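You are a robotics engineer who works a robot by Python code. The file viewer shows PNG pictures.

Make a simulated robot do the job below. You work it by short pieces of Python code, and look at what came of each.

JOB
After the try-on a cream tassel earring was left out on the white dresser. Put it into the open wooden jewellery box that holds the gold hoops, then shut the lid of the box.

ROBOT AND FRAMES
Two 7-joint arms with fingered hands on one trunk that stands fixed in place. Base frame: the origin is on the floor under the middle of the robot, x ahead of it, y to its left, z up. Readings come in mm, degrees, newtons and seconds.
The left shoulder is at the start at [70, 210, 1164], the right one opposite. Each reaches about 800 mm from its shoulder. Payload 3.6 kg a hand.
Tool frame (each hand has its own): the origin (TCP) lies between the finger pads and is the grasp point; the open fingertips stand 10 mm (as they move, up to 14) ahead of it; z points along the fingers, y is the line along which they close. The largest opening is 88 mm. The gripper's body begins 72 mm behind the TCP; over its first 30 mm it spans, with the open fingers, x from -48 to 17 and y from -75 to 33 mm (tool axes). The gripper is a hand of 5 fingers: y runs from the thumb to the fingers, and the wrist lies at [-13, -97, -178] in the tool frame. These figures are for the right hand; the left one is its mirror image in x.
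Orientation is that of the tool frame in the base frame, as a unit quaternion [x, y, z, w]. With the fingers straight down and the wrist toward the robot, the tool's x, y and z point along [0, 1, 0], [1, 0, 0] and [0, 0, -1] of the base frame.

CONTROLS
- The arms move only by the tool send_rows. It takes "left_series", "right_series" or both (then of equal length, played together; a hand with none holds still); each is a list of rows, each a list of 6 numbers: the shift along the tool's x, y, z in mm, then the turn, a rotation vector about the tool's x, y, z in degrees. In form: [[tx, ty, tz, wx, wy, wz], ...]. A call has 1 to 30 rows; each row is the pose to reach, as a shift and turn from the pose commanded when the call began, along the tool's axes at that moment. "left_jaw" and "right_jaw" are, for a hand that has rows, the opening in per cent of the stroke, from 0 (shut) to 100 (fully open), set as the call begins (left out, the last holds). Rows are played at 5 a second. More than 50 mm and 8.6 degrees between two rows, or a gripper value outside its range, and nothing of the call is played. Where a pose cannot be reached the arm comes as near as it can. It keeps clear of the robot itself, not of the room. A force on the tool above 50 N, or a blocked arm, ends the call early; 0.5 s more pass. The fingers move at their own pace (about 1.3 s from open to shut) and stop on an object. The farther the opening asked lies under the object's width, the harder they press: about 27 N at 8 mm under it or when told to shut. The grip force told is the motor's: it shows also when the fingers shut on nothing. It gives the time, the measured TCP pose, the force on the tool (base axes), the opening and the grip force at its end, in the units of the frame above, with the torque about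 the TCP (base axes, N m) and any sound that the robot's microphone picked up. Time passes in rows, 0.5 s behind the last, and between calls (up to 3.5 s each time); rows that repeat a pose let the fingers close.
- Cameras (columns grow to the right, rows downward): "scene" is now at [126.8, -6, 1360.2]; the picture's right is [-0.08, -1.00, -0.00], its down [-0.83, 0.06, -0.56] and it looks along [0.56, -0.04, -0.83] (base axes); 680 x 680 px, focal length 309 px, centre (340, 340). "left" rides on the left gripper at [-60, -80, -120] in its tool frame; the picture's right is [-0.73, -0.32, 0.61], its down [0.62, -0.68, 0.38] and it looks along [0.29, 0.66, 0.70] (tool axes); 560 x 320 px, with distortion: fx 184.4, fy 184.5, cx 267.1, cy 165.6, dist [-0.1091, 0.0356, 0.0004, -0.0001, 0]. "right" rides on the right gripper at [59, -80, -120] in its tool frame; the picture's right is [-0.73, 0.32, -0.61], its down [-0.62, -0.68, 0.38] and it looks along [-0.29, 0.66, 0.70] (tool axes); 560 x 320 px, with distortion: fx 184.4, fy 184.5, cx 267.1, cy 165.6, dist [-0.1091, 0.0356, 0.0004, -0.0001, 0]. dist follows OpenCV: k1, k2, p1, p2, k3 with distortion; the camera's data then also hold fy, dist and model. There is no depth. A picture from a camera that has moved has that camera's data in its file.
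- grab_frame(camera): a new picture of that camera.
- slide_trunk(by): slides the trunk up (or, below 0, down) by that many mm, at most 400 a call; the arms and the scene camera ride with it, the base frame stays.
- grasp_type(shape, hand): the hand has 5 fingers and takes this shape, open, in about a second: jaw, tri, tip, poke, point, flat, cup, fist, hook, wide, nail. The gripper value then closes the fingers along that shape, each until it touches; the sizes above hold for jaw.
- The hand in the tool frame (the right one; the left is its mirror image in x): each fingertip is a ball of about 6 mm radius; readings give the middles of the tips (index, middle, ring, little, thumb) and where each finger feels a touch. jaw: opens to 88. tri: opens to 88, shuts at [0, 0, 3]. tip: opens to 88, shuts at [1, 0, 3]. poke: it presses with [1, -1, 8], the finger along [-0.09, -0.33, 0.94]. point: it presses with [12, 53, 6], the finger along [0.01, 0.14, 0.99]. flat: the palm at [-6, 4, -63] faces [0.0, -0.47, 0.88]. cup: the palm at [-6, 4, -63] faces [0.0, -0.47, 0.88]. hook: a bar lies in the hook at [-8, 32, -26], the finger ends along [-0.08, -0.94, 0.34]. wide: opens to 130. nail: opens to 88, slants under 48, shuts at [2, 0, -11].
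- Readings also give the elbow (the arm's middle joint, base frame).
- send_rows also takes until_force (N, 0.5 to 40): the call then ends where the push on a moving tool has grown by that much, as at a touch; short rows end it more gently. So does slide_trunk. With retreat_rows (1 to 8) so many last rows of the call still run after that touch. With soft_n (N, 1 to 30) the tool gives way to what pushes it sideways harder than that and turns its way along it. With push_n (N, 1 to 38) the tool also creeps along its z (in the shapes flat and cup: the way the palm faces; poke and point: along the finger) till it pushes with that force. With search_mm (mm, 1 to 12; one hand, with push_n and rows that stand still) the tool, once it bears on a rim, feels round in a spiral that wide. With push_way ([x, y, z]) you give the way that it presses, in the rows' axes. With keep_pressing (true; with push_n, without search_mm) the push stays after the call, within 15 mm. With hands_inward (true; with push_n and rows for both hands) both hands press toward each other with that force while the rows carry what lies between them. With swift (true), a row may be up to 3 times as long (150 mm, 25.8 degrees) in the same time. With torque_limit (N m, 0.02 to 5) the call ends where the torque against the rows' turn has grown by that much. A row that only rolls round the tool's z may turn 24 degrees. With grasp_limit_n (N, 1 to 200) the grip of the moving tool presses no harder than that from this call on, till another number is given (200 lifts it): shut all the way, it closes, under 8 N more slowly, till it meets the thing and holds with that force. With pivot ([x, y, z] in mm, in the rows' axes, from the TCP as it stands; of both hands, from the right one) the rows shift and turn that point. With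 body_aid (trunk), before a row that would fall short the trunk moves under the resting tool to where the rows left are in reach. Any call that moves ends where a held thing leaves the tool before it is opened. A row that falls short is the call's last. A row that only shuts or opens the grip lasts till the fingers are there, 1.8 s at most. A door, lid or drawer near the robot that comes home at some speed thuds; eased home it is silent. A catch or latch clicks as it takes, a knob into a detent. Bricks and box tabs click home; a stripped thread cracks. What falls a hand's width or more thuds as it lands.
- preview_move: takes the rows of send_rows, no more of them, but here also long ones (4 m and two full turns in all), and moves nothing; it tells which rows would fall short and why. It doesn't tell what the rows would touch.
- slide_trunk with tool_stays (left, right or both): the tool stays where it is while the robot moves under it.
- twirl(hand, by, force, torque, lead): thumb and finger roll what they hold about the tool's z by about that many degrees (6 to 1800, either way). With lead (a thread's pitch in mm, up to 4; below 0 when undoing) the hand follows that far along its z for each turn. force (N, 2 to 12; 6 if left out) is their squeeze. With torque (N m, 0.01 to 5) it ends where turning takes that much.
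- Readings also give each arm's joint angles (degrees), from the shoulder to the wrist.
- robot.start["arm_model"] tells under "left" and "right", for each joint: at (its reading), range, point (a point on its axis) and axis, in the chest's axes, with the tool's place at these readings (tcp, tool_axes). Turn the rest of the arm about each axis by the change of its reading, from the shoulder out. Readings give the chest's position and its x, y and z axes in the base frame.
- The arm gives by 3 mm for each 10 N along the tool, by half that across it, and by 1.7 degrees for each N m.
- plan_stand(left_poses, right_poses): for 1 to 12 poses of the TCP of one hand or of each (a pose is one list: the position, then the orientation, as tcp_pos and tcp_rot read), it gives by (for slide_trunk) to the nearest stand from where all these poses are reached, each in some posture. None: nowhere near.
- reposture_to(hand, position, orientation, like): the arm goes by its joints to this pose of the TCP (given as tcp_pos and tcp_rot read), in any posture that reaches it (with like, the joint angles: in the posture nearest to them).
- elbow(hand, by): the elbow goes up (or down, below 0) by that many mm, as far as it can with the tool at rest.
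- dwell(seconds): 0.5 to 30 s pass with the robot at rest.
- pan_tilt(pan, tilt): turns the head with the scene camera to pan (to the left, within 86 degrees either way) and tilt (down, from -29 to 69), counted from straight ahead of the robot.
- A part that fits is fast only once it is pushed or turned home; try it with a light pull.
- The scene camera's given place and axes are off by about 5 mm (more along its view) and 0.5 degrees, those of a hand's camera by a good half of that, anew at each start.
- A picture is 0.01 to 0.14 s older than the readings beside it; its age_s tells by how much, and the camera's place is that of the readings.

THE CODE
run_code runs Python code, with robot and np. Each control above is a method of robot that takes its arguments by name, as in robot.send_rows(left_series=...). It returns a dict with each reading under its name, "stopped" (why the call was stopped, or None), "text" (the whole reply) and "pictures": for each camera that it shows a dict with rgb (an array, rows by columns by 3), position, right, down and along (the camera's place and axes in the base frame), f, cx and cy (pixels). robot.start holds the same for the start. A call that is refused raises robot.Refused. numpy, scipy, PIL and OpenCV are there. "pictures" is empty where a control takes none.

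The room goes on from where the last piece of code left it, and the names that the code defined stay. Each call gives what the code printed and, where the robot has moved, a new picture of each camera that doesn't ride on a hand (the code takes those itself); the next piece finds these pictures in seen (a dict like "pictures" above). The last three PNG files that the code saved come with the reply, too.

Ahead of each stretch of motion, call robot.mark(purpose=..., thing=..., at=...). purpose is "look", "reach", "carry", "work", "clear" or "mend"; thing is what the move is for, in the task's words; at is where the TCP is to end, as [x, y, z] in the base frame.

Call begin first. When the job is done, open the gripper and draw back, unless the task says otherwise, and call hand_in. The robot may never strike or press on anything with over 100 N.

Request:
begin()

```text
The code runs in /workdir/runs/start0.
time_s: 0.0
left_tcp_pos: [548.3, 149.9, 1055.2]
left_tcp_rot: [0.707, 0.707, 0.0, 0.0]
left_ft_force: [0.2, 0.1, 0.3]
left_torque: [0.0, -0.01, -0.01]
left_opening: 87.7
left_finger_force: 0.0
left_shape: jaw
left_fingertips: [[-3.8, 48.3, 2.1], [8.9, 50.0, 3.0], [23.3, 50.4, -0.1], [36.7, 47.9, -16.3], [0.3, -50.4, 0.7]]
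left_joint angles: [97.1, 46.6, -85.8, 111.0, 64.3, -81.0, 65.6]
left_elbow: [301.0, 415.1, 1195.3]
right_tcp_pos: [510.1, -250.6, 1112.6]
right_tcp_rot: [0.708, 0.706, 0.0, 0.0]
right_ft_force: [0.0, -0.3, 0.0]
right_torque: [0.0, 0.02, 0.02]
right_opening: 87.5
right_finger_force: 0.0
right_shape: jaw
right_fingertips: [[5.1, 48.4, 1.7], [-8.9, 50.2, 2.8], [-22.5, 50.3, -0.7], [-36.6, 47.4, -16.2], [0.2, -50.1, 0.1]]
right_joint angles: [108.2, 64.1, -87.1, 115.9, -103.7, 80.9, -127.3]
right_elbow: [221.1, -473.0, 1214.3]
trunk travel left (down, up): [-700.0, 240.0]
chest position: [2.9, -0.7, 1164.0]
chest axes: [[1.0, -0.0004, -0.0028], [0.0004, 1.0, 0.0004], [0.0028, -0.0004, 1.0]]
head pan, tilt: [-4.3, 55.8]
at 0 s; pictures: scene
```

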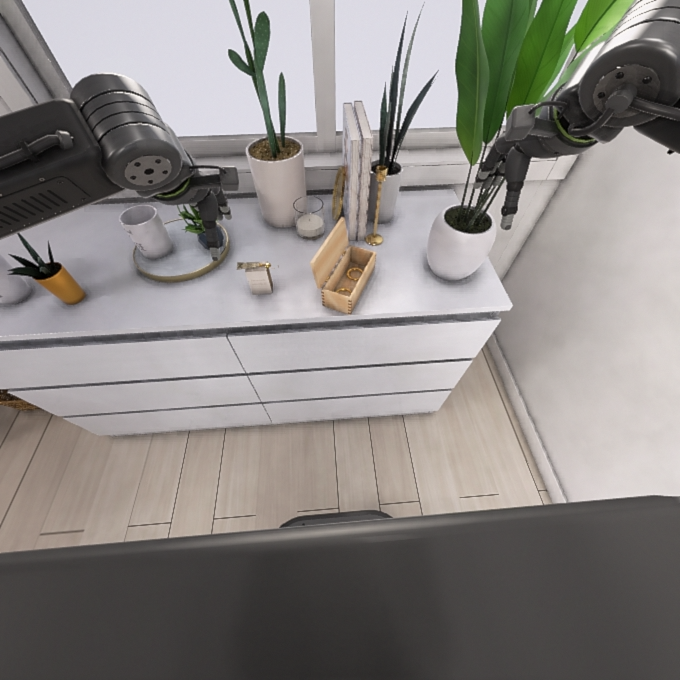

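```python
from PIL import Image
import cv2, json
print(robot.start.keys())
s=robot.start['pictures']['scene']
print({k:v for k,v in s.items() if k!='rgb'})
print(robot.start['arm_model'])
def save(im,name,box=None,sc=1):
    a=im if isinstance(im,np.ndarray) else im['rgb']
    I=Image.fromarray(a)
    if box: I=I.crop(box)
    I=I.resize((int(I.width*sc),int(I.height*sc)),Image.LANCZOS)
    I.save(name)
save(s,'z.png',(200,180,420,340),5)
L=robot.grab_frame(camera='left'); R=robot.grab_frame(camera='right')
print(L.keys())
L=L['pictures']['left'];R=R['pictures']['right']
print({k:v for k,v in L.items() if k!='rgb'})
print({k:v for k,v in R.items() if k!='rgb'})
save(L,'l.png',sc=2);save(R,'r.png',sc=2)
```

```text
dict_keys(['stopped', 'text', 'time_s', 'left_tcp_pos', 'left_tcp_rot', 'left_ft_force', 'left_torque', 'left_opening', 'left_finger_force', 'left_shape', 'left_fingertips', 'left_joint angles', 'left_elbow', 'right_tcp_pos', 'right_tcp_rot', 'right_ft_force', 'right_torque', 'right_opening', 'right_finger_force', 'right_shape', 'right_fingertips', 'right_joint angles', 'right_elbow', 'trunk travel left (down, up)', 'chest position', 'chest axes', 'head pan, tilt', 'pictures', 'arm_model'])
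{'position': array([ 126.8,   -6. , 1360.2]), 'right': array([-7.510e-02, -9.972e-01, -1.000e-04]), 'down': array([-0.8266,  0.0623, -0.5593]), 'along': array([ 0.5577, -0.0419, -0.829 ]), 'f': 308.6, 'cx': 340.0, 'cy': 340.0, 'age_s': 0.049}
{'left': {'at': [97.07, 46.64, -85.82, 110.98, 64.33, -80.97, 65.63], 'range': [[-66.0, 170.0], [-23.0, 147.0], [-147.0, 147.0], [2.0, 144.0], [-164.0, 164.0], [-81.0, 81.0], [-172.0, 172.0]], 'point': [[66.7, 142.8, 0.3], [66.7, 210.7, 0.3], [129.4, 277.6, 8.2], [296.3, 413.8, 31.5], [361.3, 342.6, 46.9], [444.4, 164.5, 71.0], [477.7, 164.5, 27.3]], 'axis': [[0.0, -1.0, 0.0004], [-0.1258, 0.0004, 0.9921], [-0.6811, -0.7271, -0.0861], [0.178, -0.0503, -0.9827], [-0.4193, 0.8996, -0.1221], [-0.7252, -0.4128, -0.5511], [-0.6052, 0.0003, 0.7961]], 'slides': [False, False, False, False, False, False, False], 'tcp': [542.0, 151.8, -106.4], 'tool_axes': [[0.0, 1.0, -0.0004], [1.0, 0.0, 0.0042], [0.0042, -0.0004, -1.0]]}, 'right': {'at': [108.19, 64.09, -87.14, 115.86, -103.69, 80.94, -127.29], 'range': [[-66.0, 170.0], [-23.0, 147.0], [-147.0, 147.0], [2.0, 144.0], [-164.0, 164.0], [-81.0, 81.0], [-172.0, 172.0]], 'point': [[66.7, -141.9, 0.4], [66.7, -209.9, 0.4], [104.9, -292.7, 13.1], [218.3, -473.1, 52.3], [293.1, -417.9, 82.2], [406.5, -262.5, 129.1], [439.8, -262.5, 85.3]], 'axis': [[0.0, -1.0, 0.0004], [0.3149, -0.0003, -0.9491], [0.4147, -0.8994, 0.1379], [-0.357, -0.0214, 0.9339], [0.5723, 0.7851, 0.2368], [-0.6328, 0.6064, -0.4814], [0.6052, -0.0004, -0.7961]], 'slides': [False, False, False, False, False, False, False], 'tcp': [504.1, -249.9, -48.3], 'tool_axes': [[0.0009, 1.0, 0.0001], [1.0, -0.0009, 0.0043], [0.0043, 0.0001, -1.0]]}}
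dict_keys(['stopped', 'text', 'taken', 'pictures'])
{'position': array([ 469. ,   91.5, 1175.1]), 'right': array([-0.3241, -0.7254, -0.6073]), 'down': array([-0.6809,  0.6245, -0.3825]), 'along': array([ 0.6567,  0.2895, -0.6964]), 'f': 184.4, 'cx': 267.1, 'cy': 165.6, 'fy': 184.5, 'dist': array([-1.091e-01,  3.560e-02,  4.000e-04, -1.000e-04,  0.000e+00]), 'model': 'radial', 'age_s': 0.051}
{'position': array([ 431.5, -191.9, 1230.8]), 'right': array([ 0.3233, -0.7265,  0.6063]), 'down': array([-0.6826, -0.6228, -0.3823]), 'along': array([ 0.6554, -0.2902, -0.6974]), 'f': 184.4, 'cx': 267.1, 'cy': 165.6, 'fy': 184.5, 'dist': array([-1.091e-01,  3.560e-02,  4.000e-04, -1.000e-04,  0.000e+00]), 'model': 'radial', 'age_s': 0.029}
at 0 s; pictures: z.png, l.png, r.png
```

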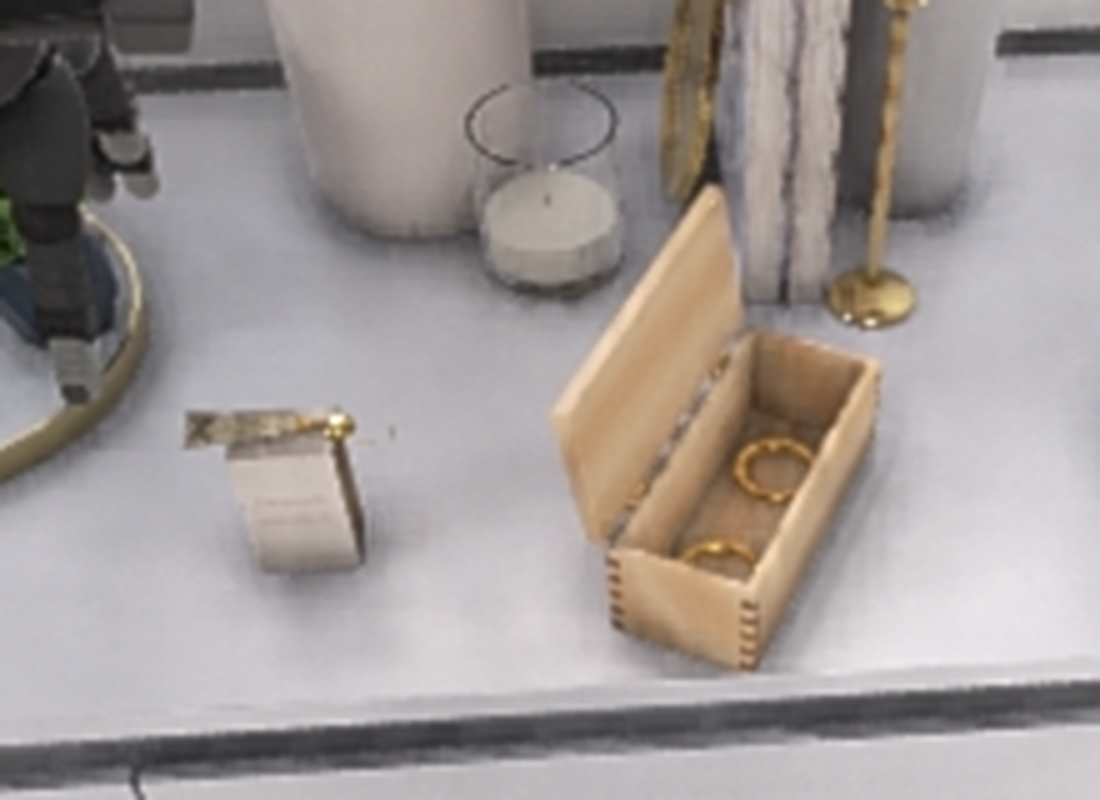

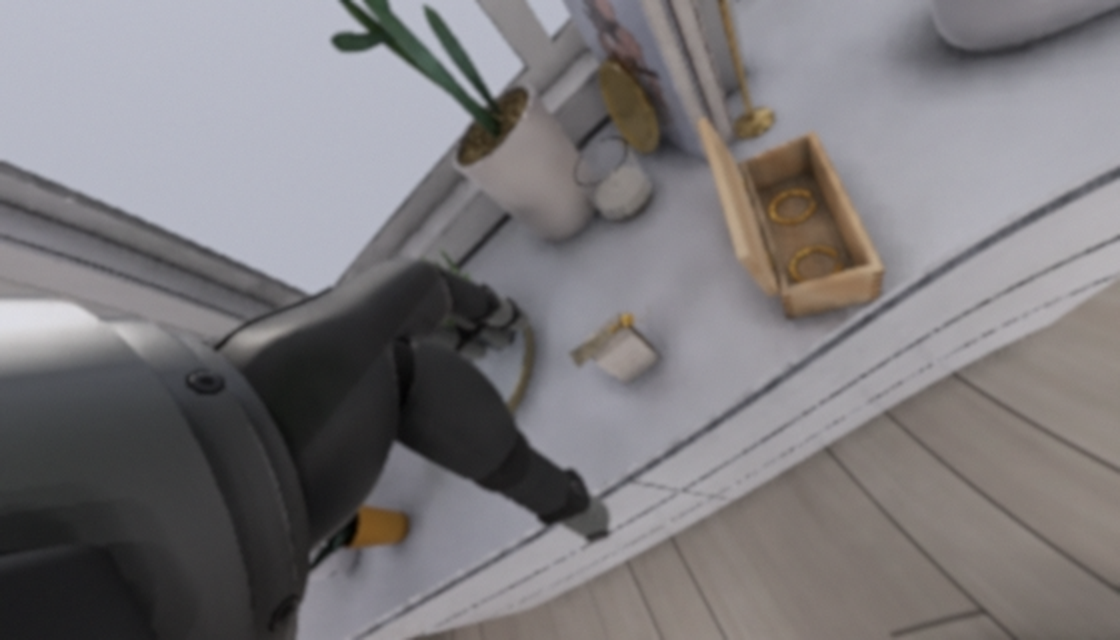

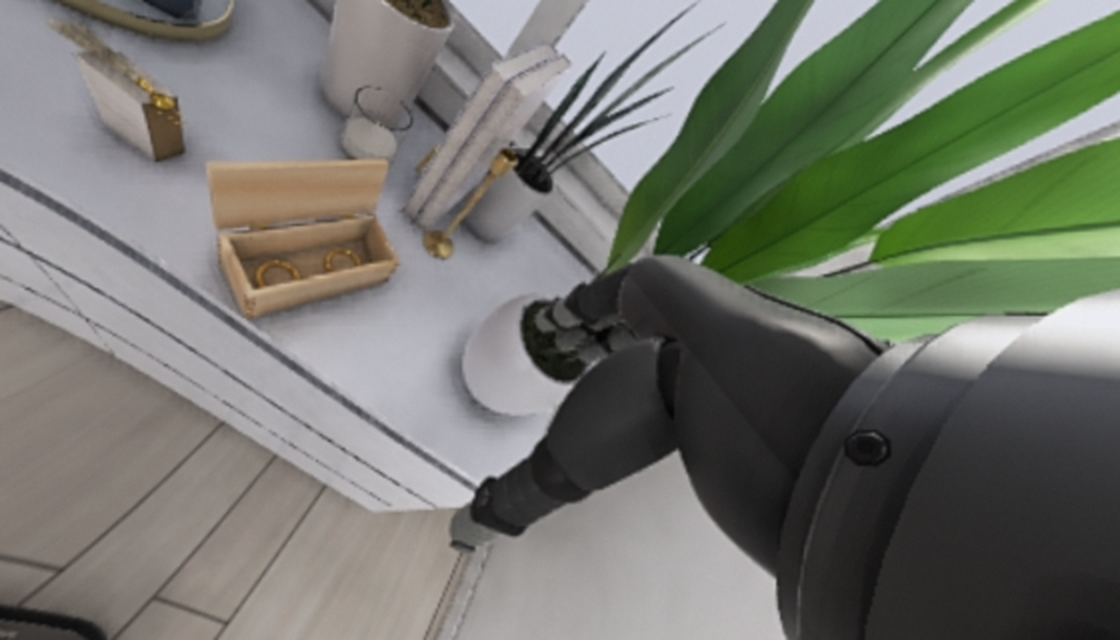

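```python
save(s,'z.png',(228,245,292,305),15)
save(L,'l.png',(272,140,352,205),12)
save(R,'r.png',(15,0,115,90),10)
```

```text
at 0 s; pictures: z.png, l.png, r.png
```

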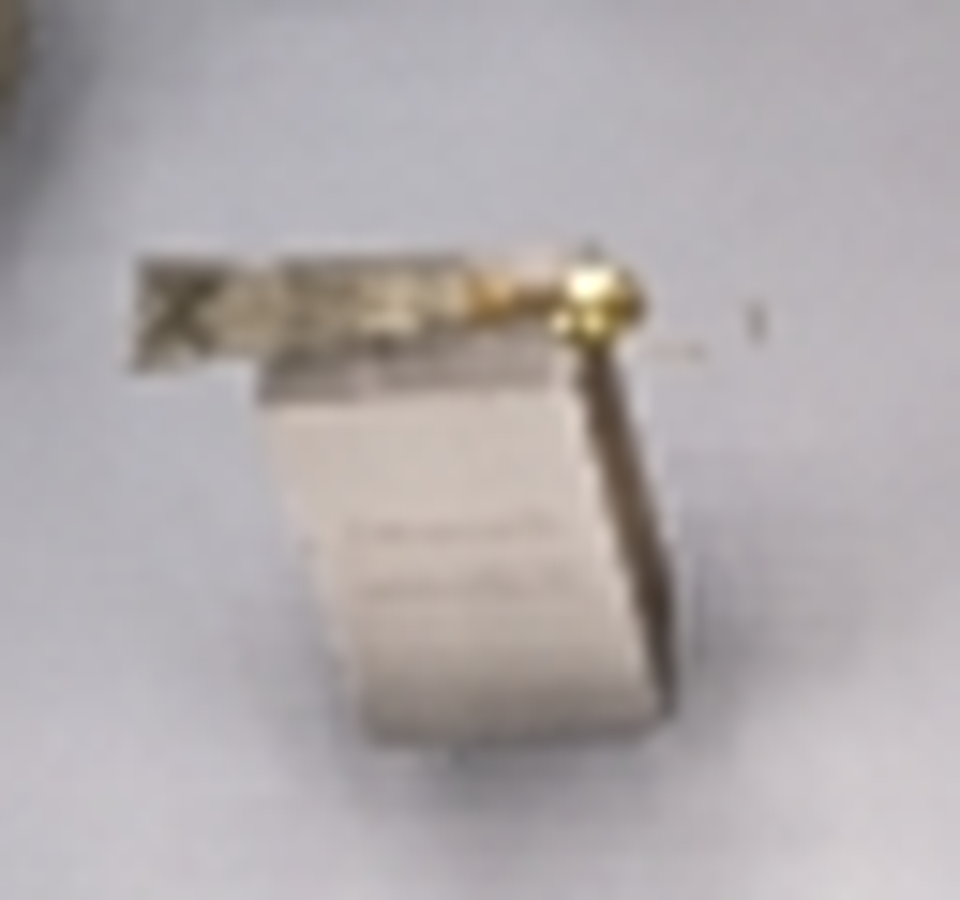

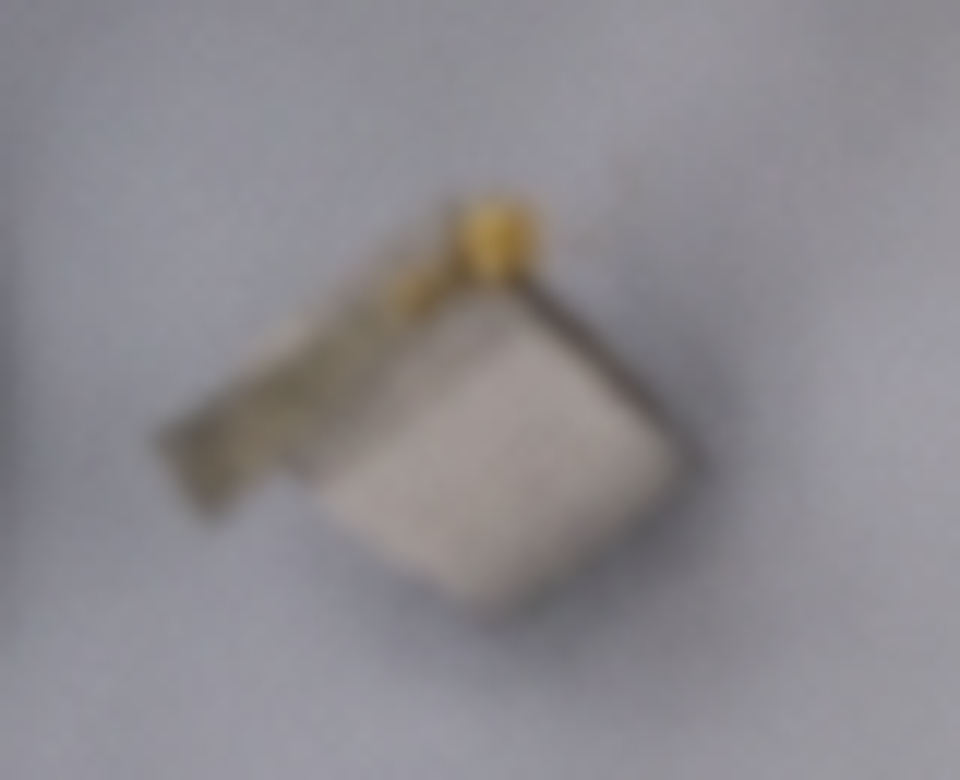

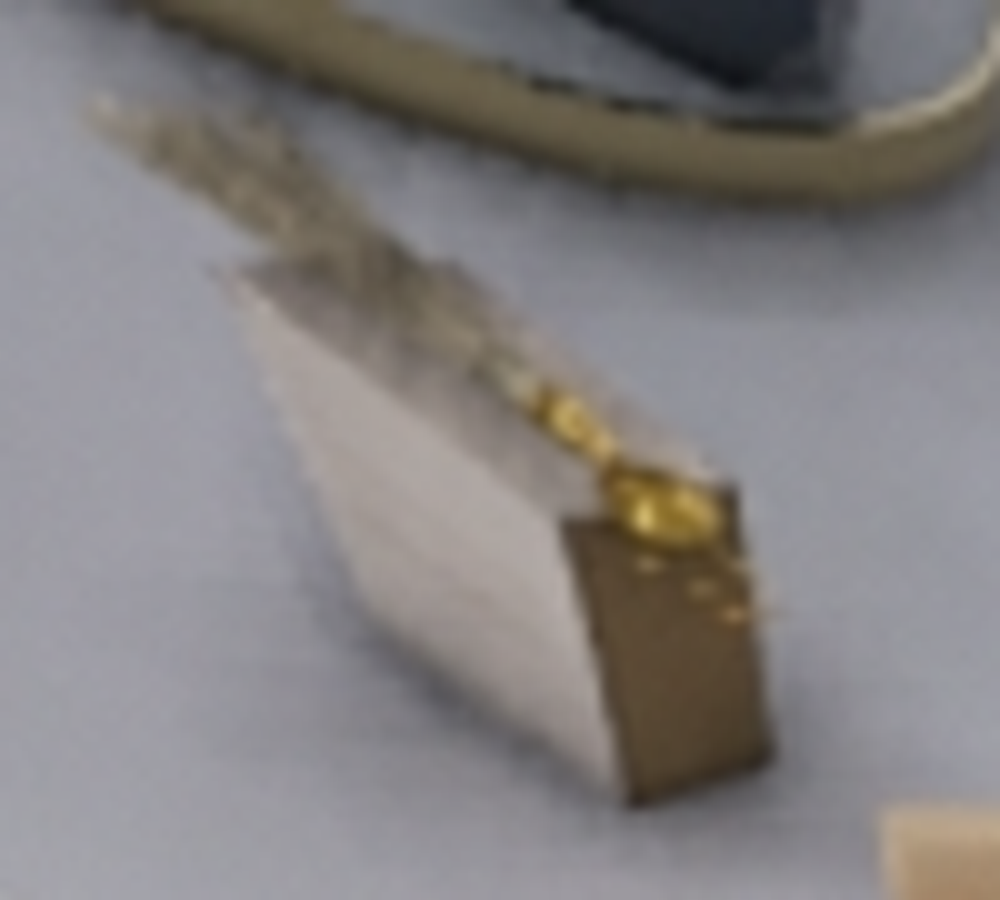

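```python
from scipy.spatial.transform import Rotation as Rot
np.set_printoptions(precision=1,suppress=True)
def ray(c,u,v):
    if 'dist' in c:
        K=np.array([[c['f'],0,c['cx']],[0,c['fy'],c['cy']],[0,0,1]])
        p=cv2.undistortPointsIter(np.array([[[u,v]]],float),K,np.array(c['dist']),None,None,(3,100,1e-9))[0,0]
    else: p=[(u-c['cx'])/c['f'],(v-c['cy'])/c['f']]
    d=p[0]*np.array(c['right'])+p[1]*np.array(c['down'])+np.array(c['along'])
    return np.array(c['position'],float),d/np.linalg.norm(d)
def proj(c,P):
    P=np.atleast_2d(P)-c['position']
    q=np.stack([P@c['right'],P@c['down'],P@c['along']],1)
    x=q[:,0]/q[:,2];y=q[:,1]/q[:,2]
    if 'dist' in c:
        k1,k2,p1,p2,k3=c['dist'];r2=x*x+y*y;g=1+k1*r2+k2*r2*r2
        x,y=x*g+2*p1*x*y+p2*(r2+2*x*x),y*g+p1*(r2+2*y*y)+2*p2*x*y
    return np.stack([c['cx']+c['f']*x,c['cy']+c.get('fy',c['f'])*y],1)
def tri(obs):
    A=np.zeros((3,3));b=np.zeros(3)
    for c,u,v in obs:
        o,d=ray(c,u,v);M=np.eye(3)-np.outer(d,d);A+=M;b+=M@o
    P=np.linalg.solve(A,b)
    return P,[np.round(proj(c,P)[0]-[u,v],1).tolist() for c,u,v in obs]
def onz(c,u,v,z):
    o,d=ray(c,u,v);return o+d*(z-o[2])/d[2]
S0,L0,R0=s,L,R
# crop helper: pixel centre at integer+0.5 convention vs index; keep continuous coordinates
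def sp(x,y):return (S0,228+x/15,245+y/15)
def lp(x,y):return (L0,272+x/12,140+y/12)
def rp(x,y):return (R0,15+x/10,y/10)
for n,o in dict(bead=[sp(597,303),lp(497,238),rp(668,508)],cap=[sp(490,298),lp(412,295),rp(565,420)],
 end=[sp(135,315),lp(180,480),rp(175,115)],
 topFR=[sp(572,385),lp(520,325),rp(563,520)],
 topFL=[sp(258,403),lp(305,490),rp(225,272)],
 botFR=[sp(668,718),lp(690,470),rp(628,808)],
 botFL=[sp(368,745),lp(490,612),rp(370,610)]).items():
    print(n,*tri(o), tri([o[0],o[2]])[0], tri([o[1],o[2]])[0])
save(s,'z.png',(300,205,390,325),9)
save(L,'l.png',(335,45,455,170),8)
save(R,'r.png',(90,65,215,170),9)
```

```text
bead [693.  123.7 855.9] [[-0.6, -0.6], [1.0, 0.8], [1.0, 0.1]] [689.9 122.2 857.6] [693.1 124.1 857.1]
cap [692.3 140.4 859.2] [[-0.9, -0.7], [1.2, 0.7], [1.2, 0.2]] [688.3 138.  861.5] [692.7 141.3 860. ]
end [691.7 194.1 860.7] [[-0.6, -1.0], [0.7, 0.8], [1.5, 1.0]] [689.4 193.1 861.4] [691.2 193.5 863.4]
topFR [678.6 128.6 852.1] [[-1.1, -0.5], [1.4, 0.5], [1.3, 0.0]] [674.1 125.6 855.5] [679.4 130.2 851.9]
topFL [677.2 176.  853.9] [[-0.8, -0.7], [1.3, 0.9], [1.8, 0.3]] [673.3 173.6 856. ] [677.5 176.7 854.9]
botFR [676.5 127.  778.3] [[-1.0, -0.4], [1.3, 0.5], [1.3, -0.1]] [671.4 123.8 782.9] [677.2 128.6 777.9]
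botFL [676.5 176.7 779.4] [[-0.9, -1.4], [0.8, 1.1], [1.7, 1.2]] [673.  175.3 781.3] [675.4 175.7 784.8]
at 0 s; pictures: z.png, l.png, r.png
```

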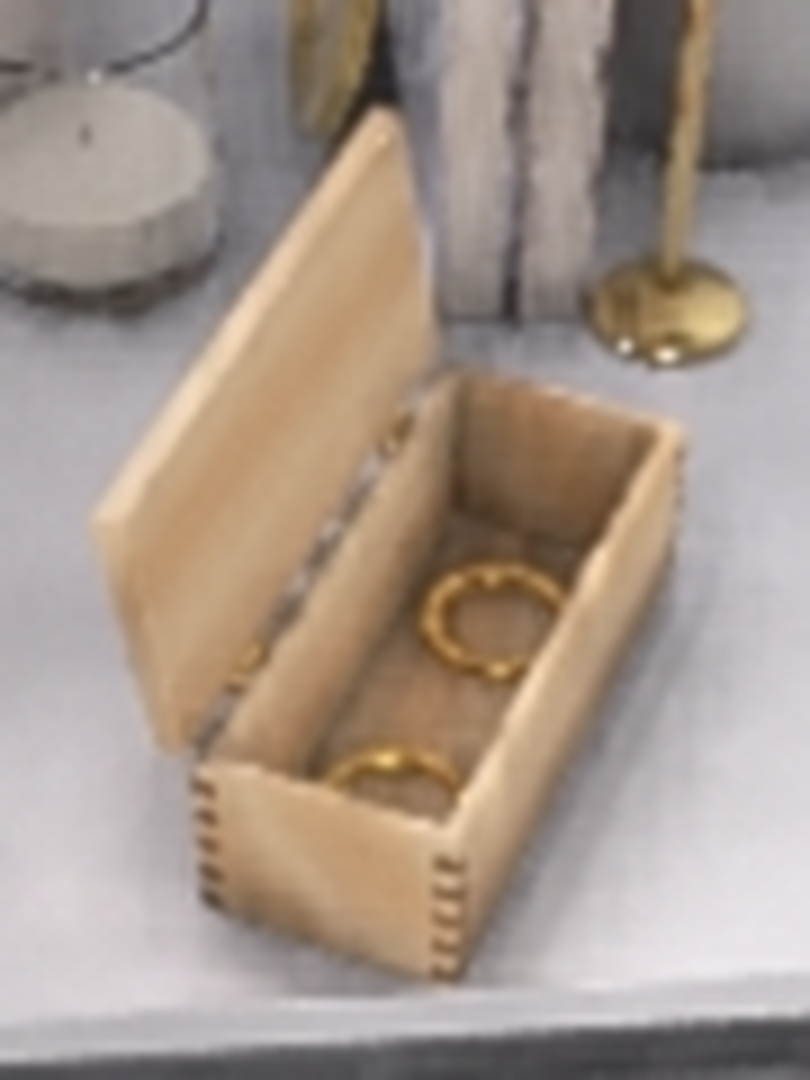

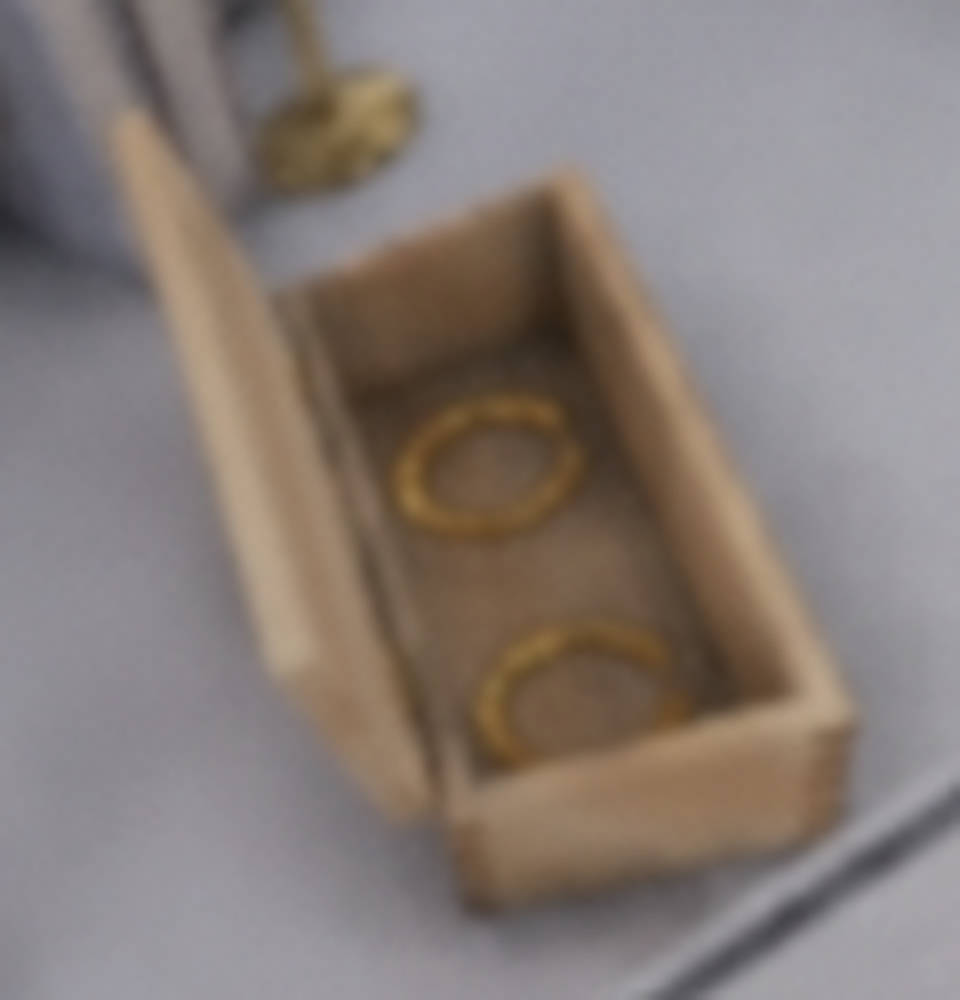

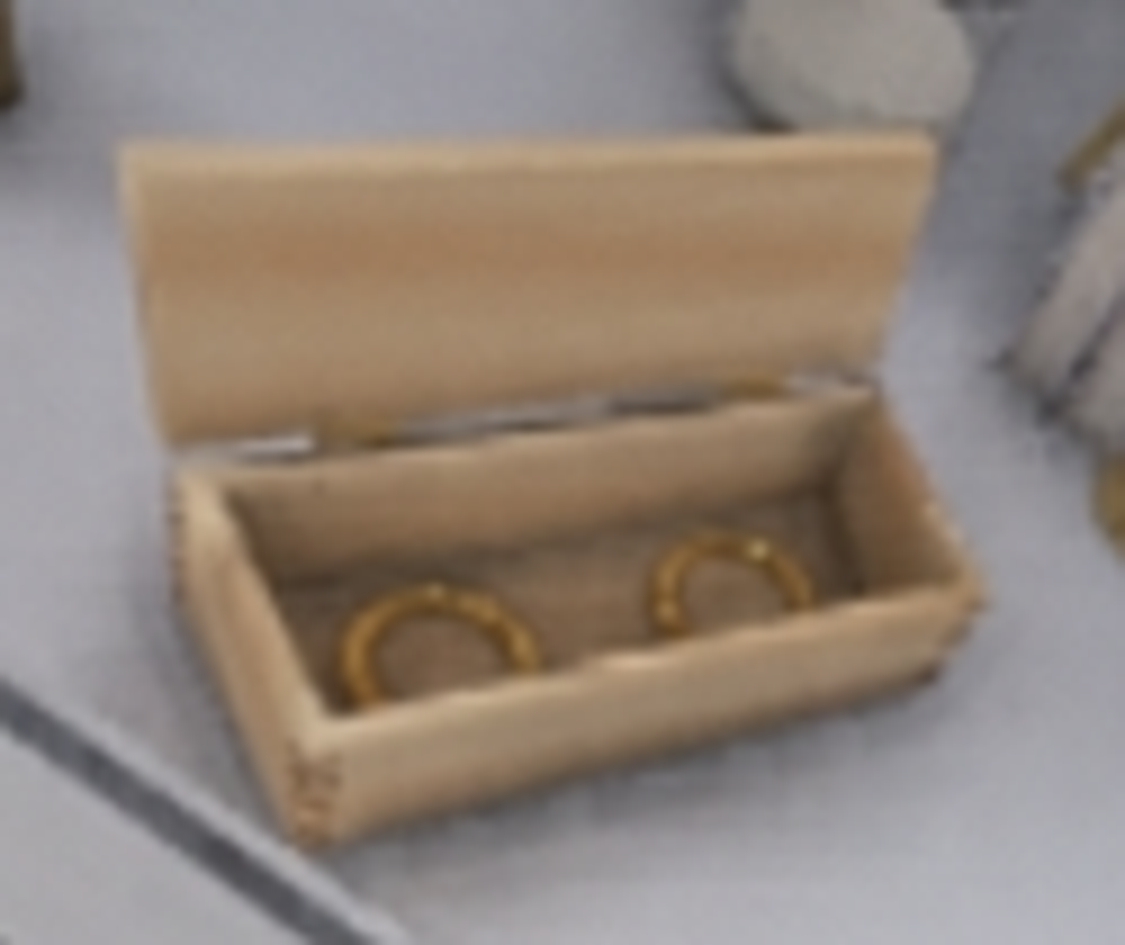

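```python
def sb(x,y):return (S0,300+x/9,205+y/9)
def lb(x,y):return (L0,335+x/8,45+y/8)
def rb(x,y):return (R0,90+x/9,65+y/9)
B={}
for n,o in dict(nearR=[sb(455,838),lb(855,718),rb(308,755)],nearL=[sb(195,762),lb(448,815),rb(175,470)],
 farR=[sb(685,428),lb(572,165),rb(985,580)],farL=[sb(445,370),lb(280,295),rb(875,390)],
 botNR=[sb(450,985),lb(840,835),rb(315,850)],
 lidNear=[sb(103,522),lb(290,672),rb(122,155)],lidFar=[sb(388,108),lb(135,112),rb(935,140)],
 lidNearH=[sb(175,752),lb(415,820),rb(168,445)],
 hoopF=[sb(497,620),lb(490,467),rb(732,597)],
 cand=[sb(668,310),lb(338,130),(R0,438/2,243/2)]).items():
    B[n]=tri(o)[0]
    print(n,*tri(o), tri([o[0],o[2]])[0], tri([o[1],o[2]])[0])
for a,b in [('nearR','farR'),('nearL','farL'),('nearL','nearR'),('farL','farR'),('lidNear','lidFar'),('lidNearH','lidNear')]:
    d=B[b]-B[a];print(a,b,d,np.linalg.norm(d),np.degrees(np.arctan2(d[1],d[0])))
save(S0,'z.png',(100,60,520,340),3)
save(L0,'l.png',(200,0,560,200),4)
save(R0,'r.png',(100,0,380,220),4)
```

```text
nearR [590.3 -64.8 833.9] [[0.0, 1.0], [1.1, -0.2], [0.6, -1.4]] [587.2 -65.8 838.3] [590.6 -64.9 830.5]
nearL [624.8   0.1 833.1] [[-0.4, 0.0], [1.1, 0.7], [1.0, -0.6]] [621.2  -1.1 836.4] [625.    0.7 832.8]
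farR [ 745.7 -143.7  833.2] [[-0.5, -0.9], [0.6, 0.8], [0.3, 0.5]] [ 743.8 -143.6  833.8] [ 745.  -142.5  835.9]
farL [780.5 -80.5 828.4] [[0.2, -0.6], [0.6, 1.2], [0.4, -0.4]] [780.7 -80.1 826.2] [780.  -80.8 830.1]
botNR [591.8 -66.  776.6] [[0.3, 0.0], [-0.2, 0.2], [-0.1, -0.2]] [592.5 -65.7 775.2] [591.7 -66.5 776.5]
lidNear [633.2  18.4 908.3] [[-0.8, -0.3], [1.2, 0.5], [1.1, 0.0]] [629.8  16.9 910.9] [633.3  19.3 908.8]
lidFar [786.9 -63.1 910.5] [[-0.1, -0.6], [0.3, 0.5], [0.0, 0.2]] [787.3 -62.9 909.5] [786.8 -63.  911.5]
lidNearH [628.6   5.4 833.2] [[-0.6, 0.0], [1.2, 0.6], [1.1, -0.5]] [624.6   3.9 837. ] [628.8   6.2 832.8]
hoopF [719.9 -90.  786.4] [[-0.3, -0.4], [0.7, 0.8], [0.5, -0.1]] [717.1 -90.  788. ] [719.5 -89.5 788. ]
cand [ 863.8 -161.3  781. ] [[0.0, -0.8], [0.4, 0.9], [0.1, 0.1]] [ 865.8 -161.2  777.6] [ 862.9 -160.9  783.6]
nearR farR [155.4 -78.9  -0.7] 174.28303539092346 -26.919141541717313
nearL farL [155.7 -80.7  -4.7] 175.40575274637771 -27.391055526529414
nearL nearR [-34.5 -64.9   0.9] 73.51151482699518 -117.99563189008855
farL farR [-34.8 -63.1   4.9] 72.25573121342048 -118.85573048039518
lidNear lidFar [153.8 -81.5   2.1] 174.03950526733894 -27.910547223300657
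lidNearH lidNear [ 4.6 13.  75.2] 76.41917857964401 70.68063562147827
at 0 s; pictures: z.png, l.png, r.png
```

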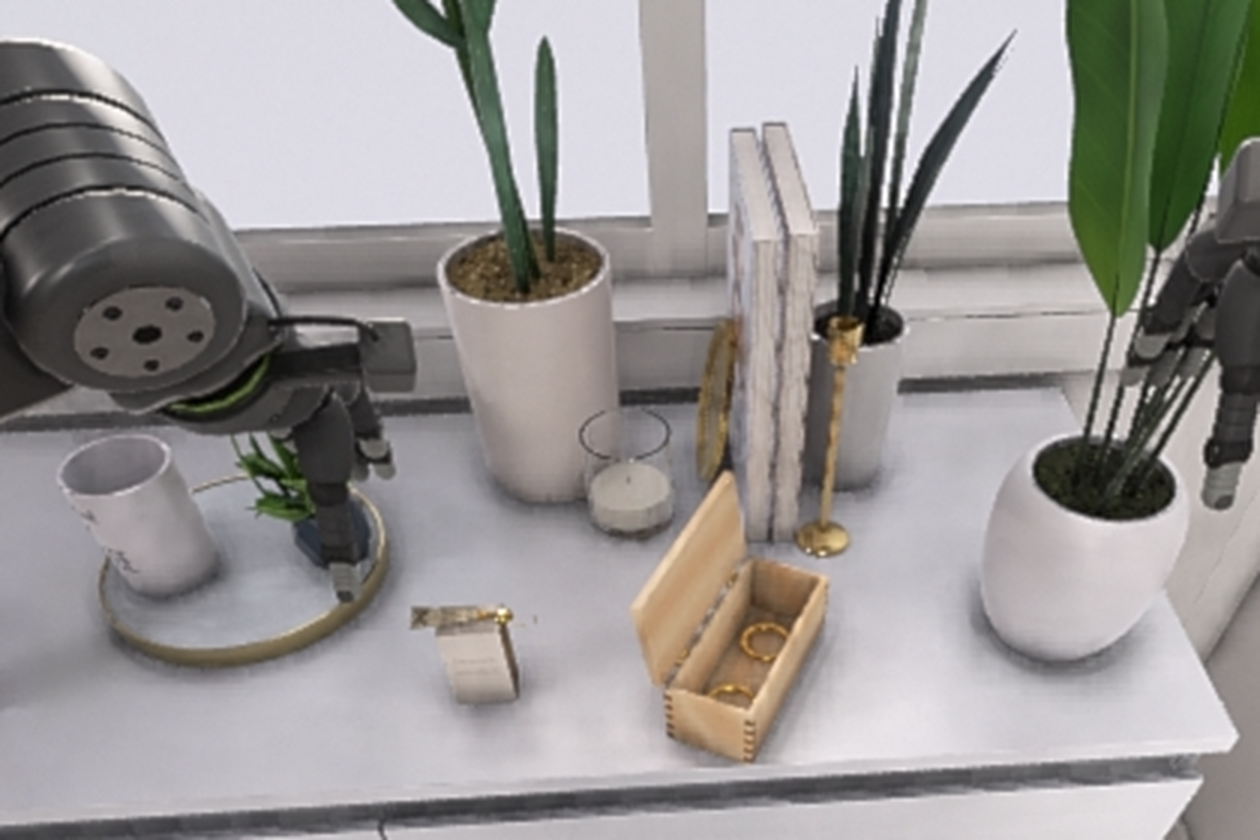

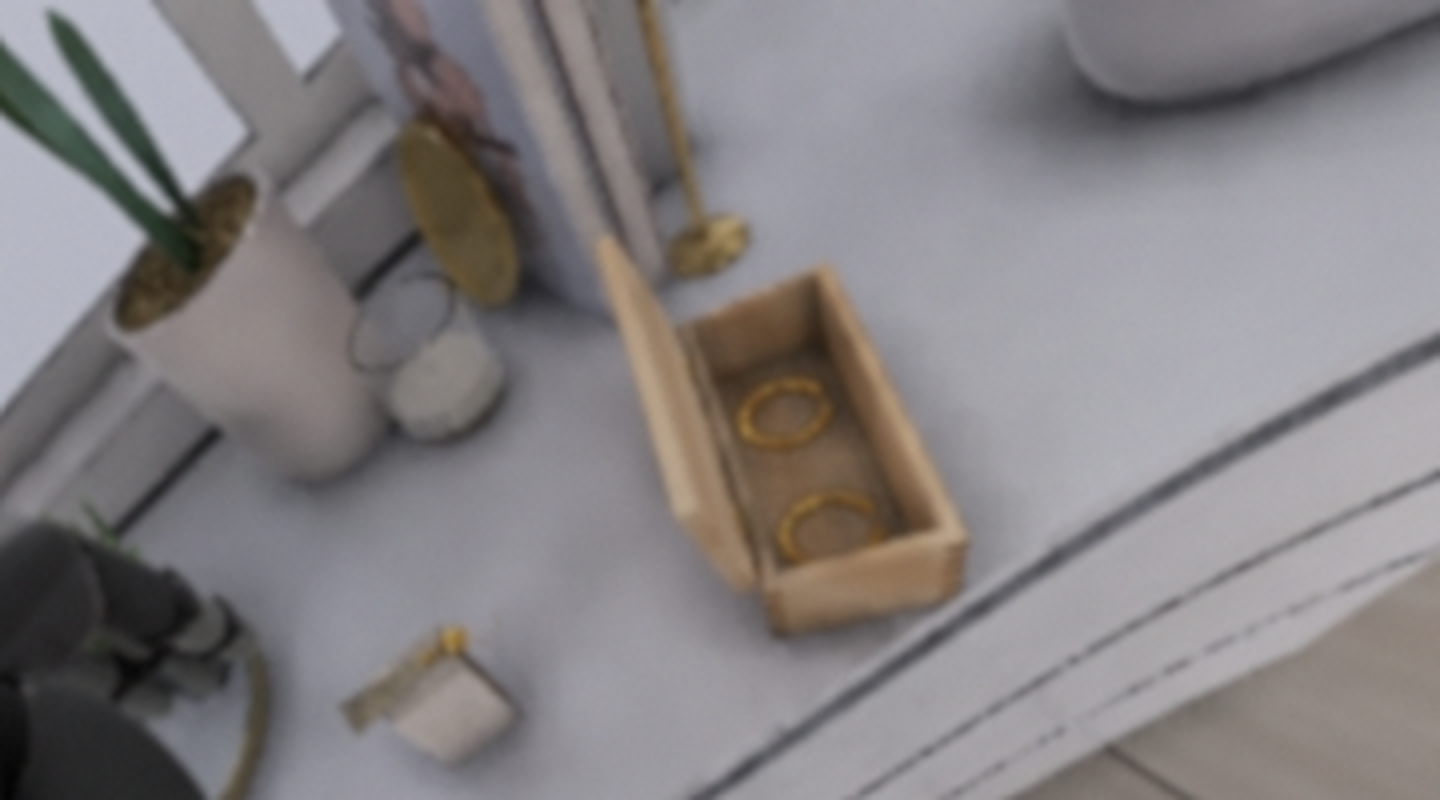

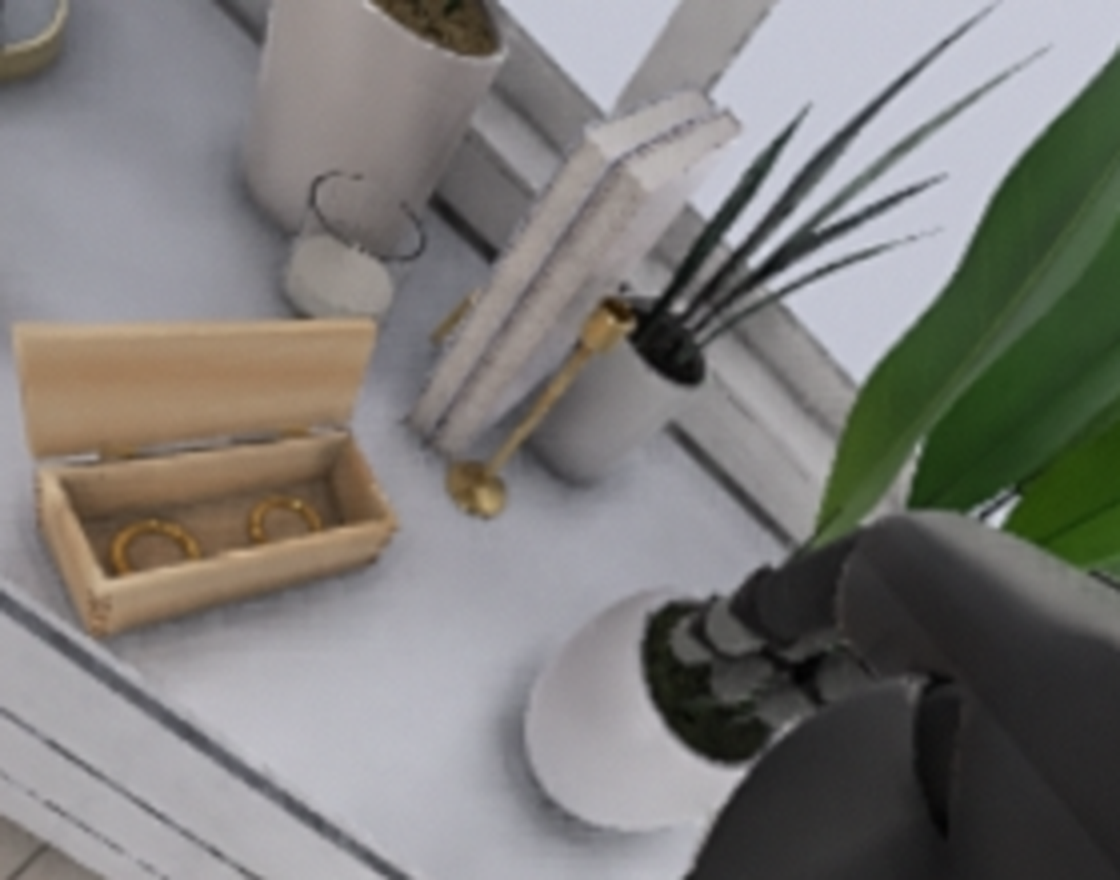

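```python
from scipy.optimize import least_squares
AM=robot.start['arm_model']
def fk(side,q,full=False):
    m=AM[side];T=np.eye(4);pts=[]
    for i in range(7):
        a=np.array(m['axis'][i]);a/=np.linalg.norm(a);p=np.array(m['point'][i])
        pts.append(T[:3,:3]@p+T[:3,3])
        Rm=Rot.from_rotvec(a*np.radians(q[i]-m['at'][i])).as_matrix()
        Ti=np.eye(4);Ti[:3,:3]=Rm;Ti[:3,3]=p-Rm@p;T=T@Ti
    P=T[:3,:3]@np.array(m['tcp'])+T[:3,3];Rm=T[:3,:3]@np.array(m['tool_axes']).T
    return (P,Rm,pts) if full else (P,Rm)
CH=np.array(robot.start['chest position']);CA=np.array(robot.start['chest axes']).T
def ik(side,P,Rm,dz=0,q0=None):
    m=AM[side];rg=np.array(m['range']);q0=np.array(m['at'] if q0 is None else q0,float)
    Pc=CA.T@(np.array(P)-CH-[0,0,dz]);Rc=CA.T@Rm
    def f(q):
        p,r=fk(side,q)
        return np.r_[p-Pc,np.degrees(Rot.from_matrix(r@Rc.T).as_rotvec())*3,(q-q0)*0.002,0.003*np.maximum(0,np.abs(q-rg.mean(1))-(rg[:,1]-rg[:,0])/2+15)**1.5]
    r=least_squares(f,np.clip(q0,rg[:,0]+.5,rg[:,1]-.5),bounds=(rg[:,0],rg[:,1]))
    return r.x,np.linalg.norm(r.fun[:6])
R_DOWN=np.array([[0,1,0],[1,0,0],[0,0,-1.]]).T
def ori(yaw,lean=0,pitch=0):
    # lean>0: wrist toward tool +x (left at yaw 0); pitch>0: fingers point forward
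    return Rot.from_euler('z',yaw,degrees=True).as_matrix()@Rot.from_euler('x',-lean,degrees=True).as_matrix()@Rot.from_euler('y',-pitch,degrees=True).as_matrix()@R_DOWN
print(ori(0,30)@[13,-97,-178], ori(0,0,20)@[13,-97,-178])
for dz in (0,-100,-180):
  for lean in (15,25,35):
    a=ik('left',[692,183,862],ori(0,lean),dz)
    print(dz,lean,'pick',a[0],round(a[1],1))
    for yaw in (52,62):
        b=ik('left',[660,-62,810],ori(yaw,lean),dz,a[0]);print('     place',yaw,b[0],round(b[1],1))
for n,o in dict(candtop=[(S0,100+845/3,60+325/3),(R0,100+615/4,310/4)],book=[(S0,100+800/3,60+235/3),(R0,100+640/4,185/4)],
   glass=[(S0,100+626/3,60+433/3),(R0,100+368/4,215/4),(L0,200+403/4,322/4)],pot=[(S0,100+1105/3,60+477/3),(R0,100+725/4,680/4)]).items(): print(n,tri(o))
print('tray',onz(S0,100+388/3,60+540/3,795),onz(S0,100+250/3,60+655/3,795),'plant',onz(S0,100+340/3,60+560/3,780),'edge',onz(S0,340,320,779),onz(S0,510,305,779))
```

```text
[-97.  100.3 147.7] [-152.    13.   134.1]
0 15 pick [ 73.2  33.3 -84.9  61.8  69.9 -41.   38.9] 0.0
     place 52 [ 68.9 -23.  -90.1  16.2  34.8 -66.6 112.7] 4.1
     place 62 [ 68.9 -23.  -90.1  17.5  34.6 -71.3 121.4] 15.5
0 25 pick [ 68.1  34.5 -76.8  59.2  80.4 -37.9  29.1] 0.0
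     place 52 [ 68.6 -11.5 -95.   38.9  30.9 -68.6 129.4] 0.0
     place 62 [ 68.3 -22.5 -96.3  19.5  34.5 -68.3 131.6] 0.0
0 35 pick [ 61.7  33.7 -65.3  55.2  90.5 -38.1  17. ] 0.0
     place 52 [ 59.4  -5.3 -80.4  50.6   8.7 -69.  134.5] 0.0
     place 62 [ 66.3 -12.  -95.4  40.4  22.8 -71.7 147. ] 0.0
-100 15 pick [ 81.9  36.4 -81.9  68.4  72.7 -52.2  39.9] 0.0
     place 52 [  90.   -15.7 -116.7   39.1   70.1  -74.   120.7] 0.0
     place 62 [  82.9  -23.  -102.5   21.8   56.5  -81.   118.7] 1.1
-100 25 pick [ 77.5  38.3 -76.1  67.   80.4 -48.1  35.1] 0.0
     place 52 [  90.2   -7.7 -113.5   55.1   58.   -71.7  136.3] 0.0
     place 62 [  91.6  -15.  -121.1   45.6   68.5  -74.1  141.2] 0.0
-100 35 pick [ 71.9  39.1 -68.5  64.8  88.6 -45.6  28.7] 0.0
     place 52 [  85.5   -1.2 -106.6   65.1   41.3  -72.6  146.8] 0.0
     place 62 [  91.8   -9.8 -119.9   57.6   56.6  -72.8  156.6] 0.0
-180 15 pick [ 88.9  36.  -78.6  68.   76.  -61.   38.2] 0.0
     place 52 [ 103.2  -15.7 -123.9   43.7   86.   -74.8  118.5] 0.0
     place 62 [  99.6  -23.  -127.6   28.8   90.9  -80.7  119.1] 0.0
-180 25 pick [ 84.8  38.2 -73.5  67.4  82.3 -56.9  36. ] 0.0
     place 52 [ 103.4   -7.6 -118.2   59.2   72.   -71.9  134.4] 0.0
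     place 62 [ 105.   -15.  -126.1   50.5   82.8  -74.4  138.8] 0.0
-180 35 pick [ 79.9  39.7 -67.6  66.3  89.  -53.5  32.7] 0.0
     place 52 [  99.9   -1.1 -112.3   69.7   56.1  -72.2  146.8] 0.0
     place 62 [ 105.2   -9.7 -123.4   62.7   69.8  -72.5  154.5] 0.0
candtop (array([ 866.5, -161. ,  980.4]), [[-0.0, -0.2], [-0.1, 0.1]])
book (array([ 894.4, -124.7, 1035.4]), [[0.0, -0.5], [-0.3, 0.4]])
glass (array([916.4,  21.8, 867. ]), [[-0.3, -0.8], [-0.0, 0.4], [0.4, 0.4]])
pot (array([ 763. , -369. ,  902.9]), [[1.1, 0.4], [-0.4, -0.9]])
tray [870.7 251.9 795. ] [726.5 350.1 795. ] plant [864.2 300.5 780. ] edge [574.9 -39.7 779. ] [ 589.9 -460.2  779. ]
at 0 s; pictures: none, as the robot has not moved
```

```python
robot.mark(purpose='reach',thing='cream tassel earring',at=[692,184,861])
r=robot.grasp_type(shape='tip',hand='left')
print(r['text'])
L1=robot.grab_frame(camera='left')['pictures']['left']
S1=robot.grab_frame(camera='scene')['pictures']['scene']
save(L1,'l.png',sc=2);save(S1,'z.png',(130,140,290,300),6)
```

```text
time_s: 0.9
left_tcp_pos: [548.2, 149.9, 1055.5]
left_tcp_rot: [0.707, 0.707, 0.0, 0.0]
left_ft_force: [1.0, 0.5, -1.0]
left_torque: [0.01, 0.02, -0.02]
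left_opening: 87.2
left_finger_force: 0.1
left_shape: tip
left_fingertips: [[-1.8, 48.8, 1.7], [7.7, -2.6, -34.7], [21.0, -7.0, -43.4], [31.1, -7.1, -46.7], [0.3, -50.4, 0.7]]
left_joint angles: [97.1, 46.6, -85.8, 110.9, 64.4, -81.0, 65.6]
left_elbow: [301.0, 415.1, 1195.3]
right_tcp_pos: [510.3, -250.9, 1112.9]
right_tcp_rot: [0.708, 0.706, 0.0, -0.001]
right_ft_force: [-0.6, 0.6, 0.2]
right_torque: [0.02, 0.0, 0.04]
right_opening: 87.5
right_finger_force: 0.1
right_shape: jaw
right_fingertips: [[5.1, 48.4, 1.7], [-8.9, 50.2, 2.8], [-22.5, 50.3, -0.7], [-36.6, 47.4, -16.2], [0.2, -50.1, 0.1]]
right_joint angles: [108.2, 64.1, -87.1, 115.7, -103.6, 81.0, -127.4]
right_elbow: [221.1, -473.0, 1214.3]
trunk travel left (down, up): [-700.0, 240.0]
chest position: [2.8, -0.7, 1164.0]
chest axes: [[1.0, 0.0001, -0.0028], [-0.0001, 1.0, 0.0004], [0.0028, -0.0004, 1.0]]
head pan, tilt: [-4.3, 55.8]
at 1 s; pictures: scene, l.png, z.png
```

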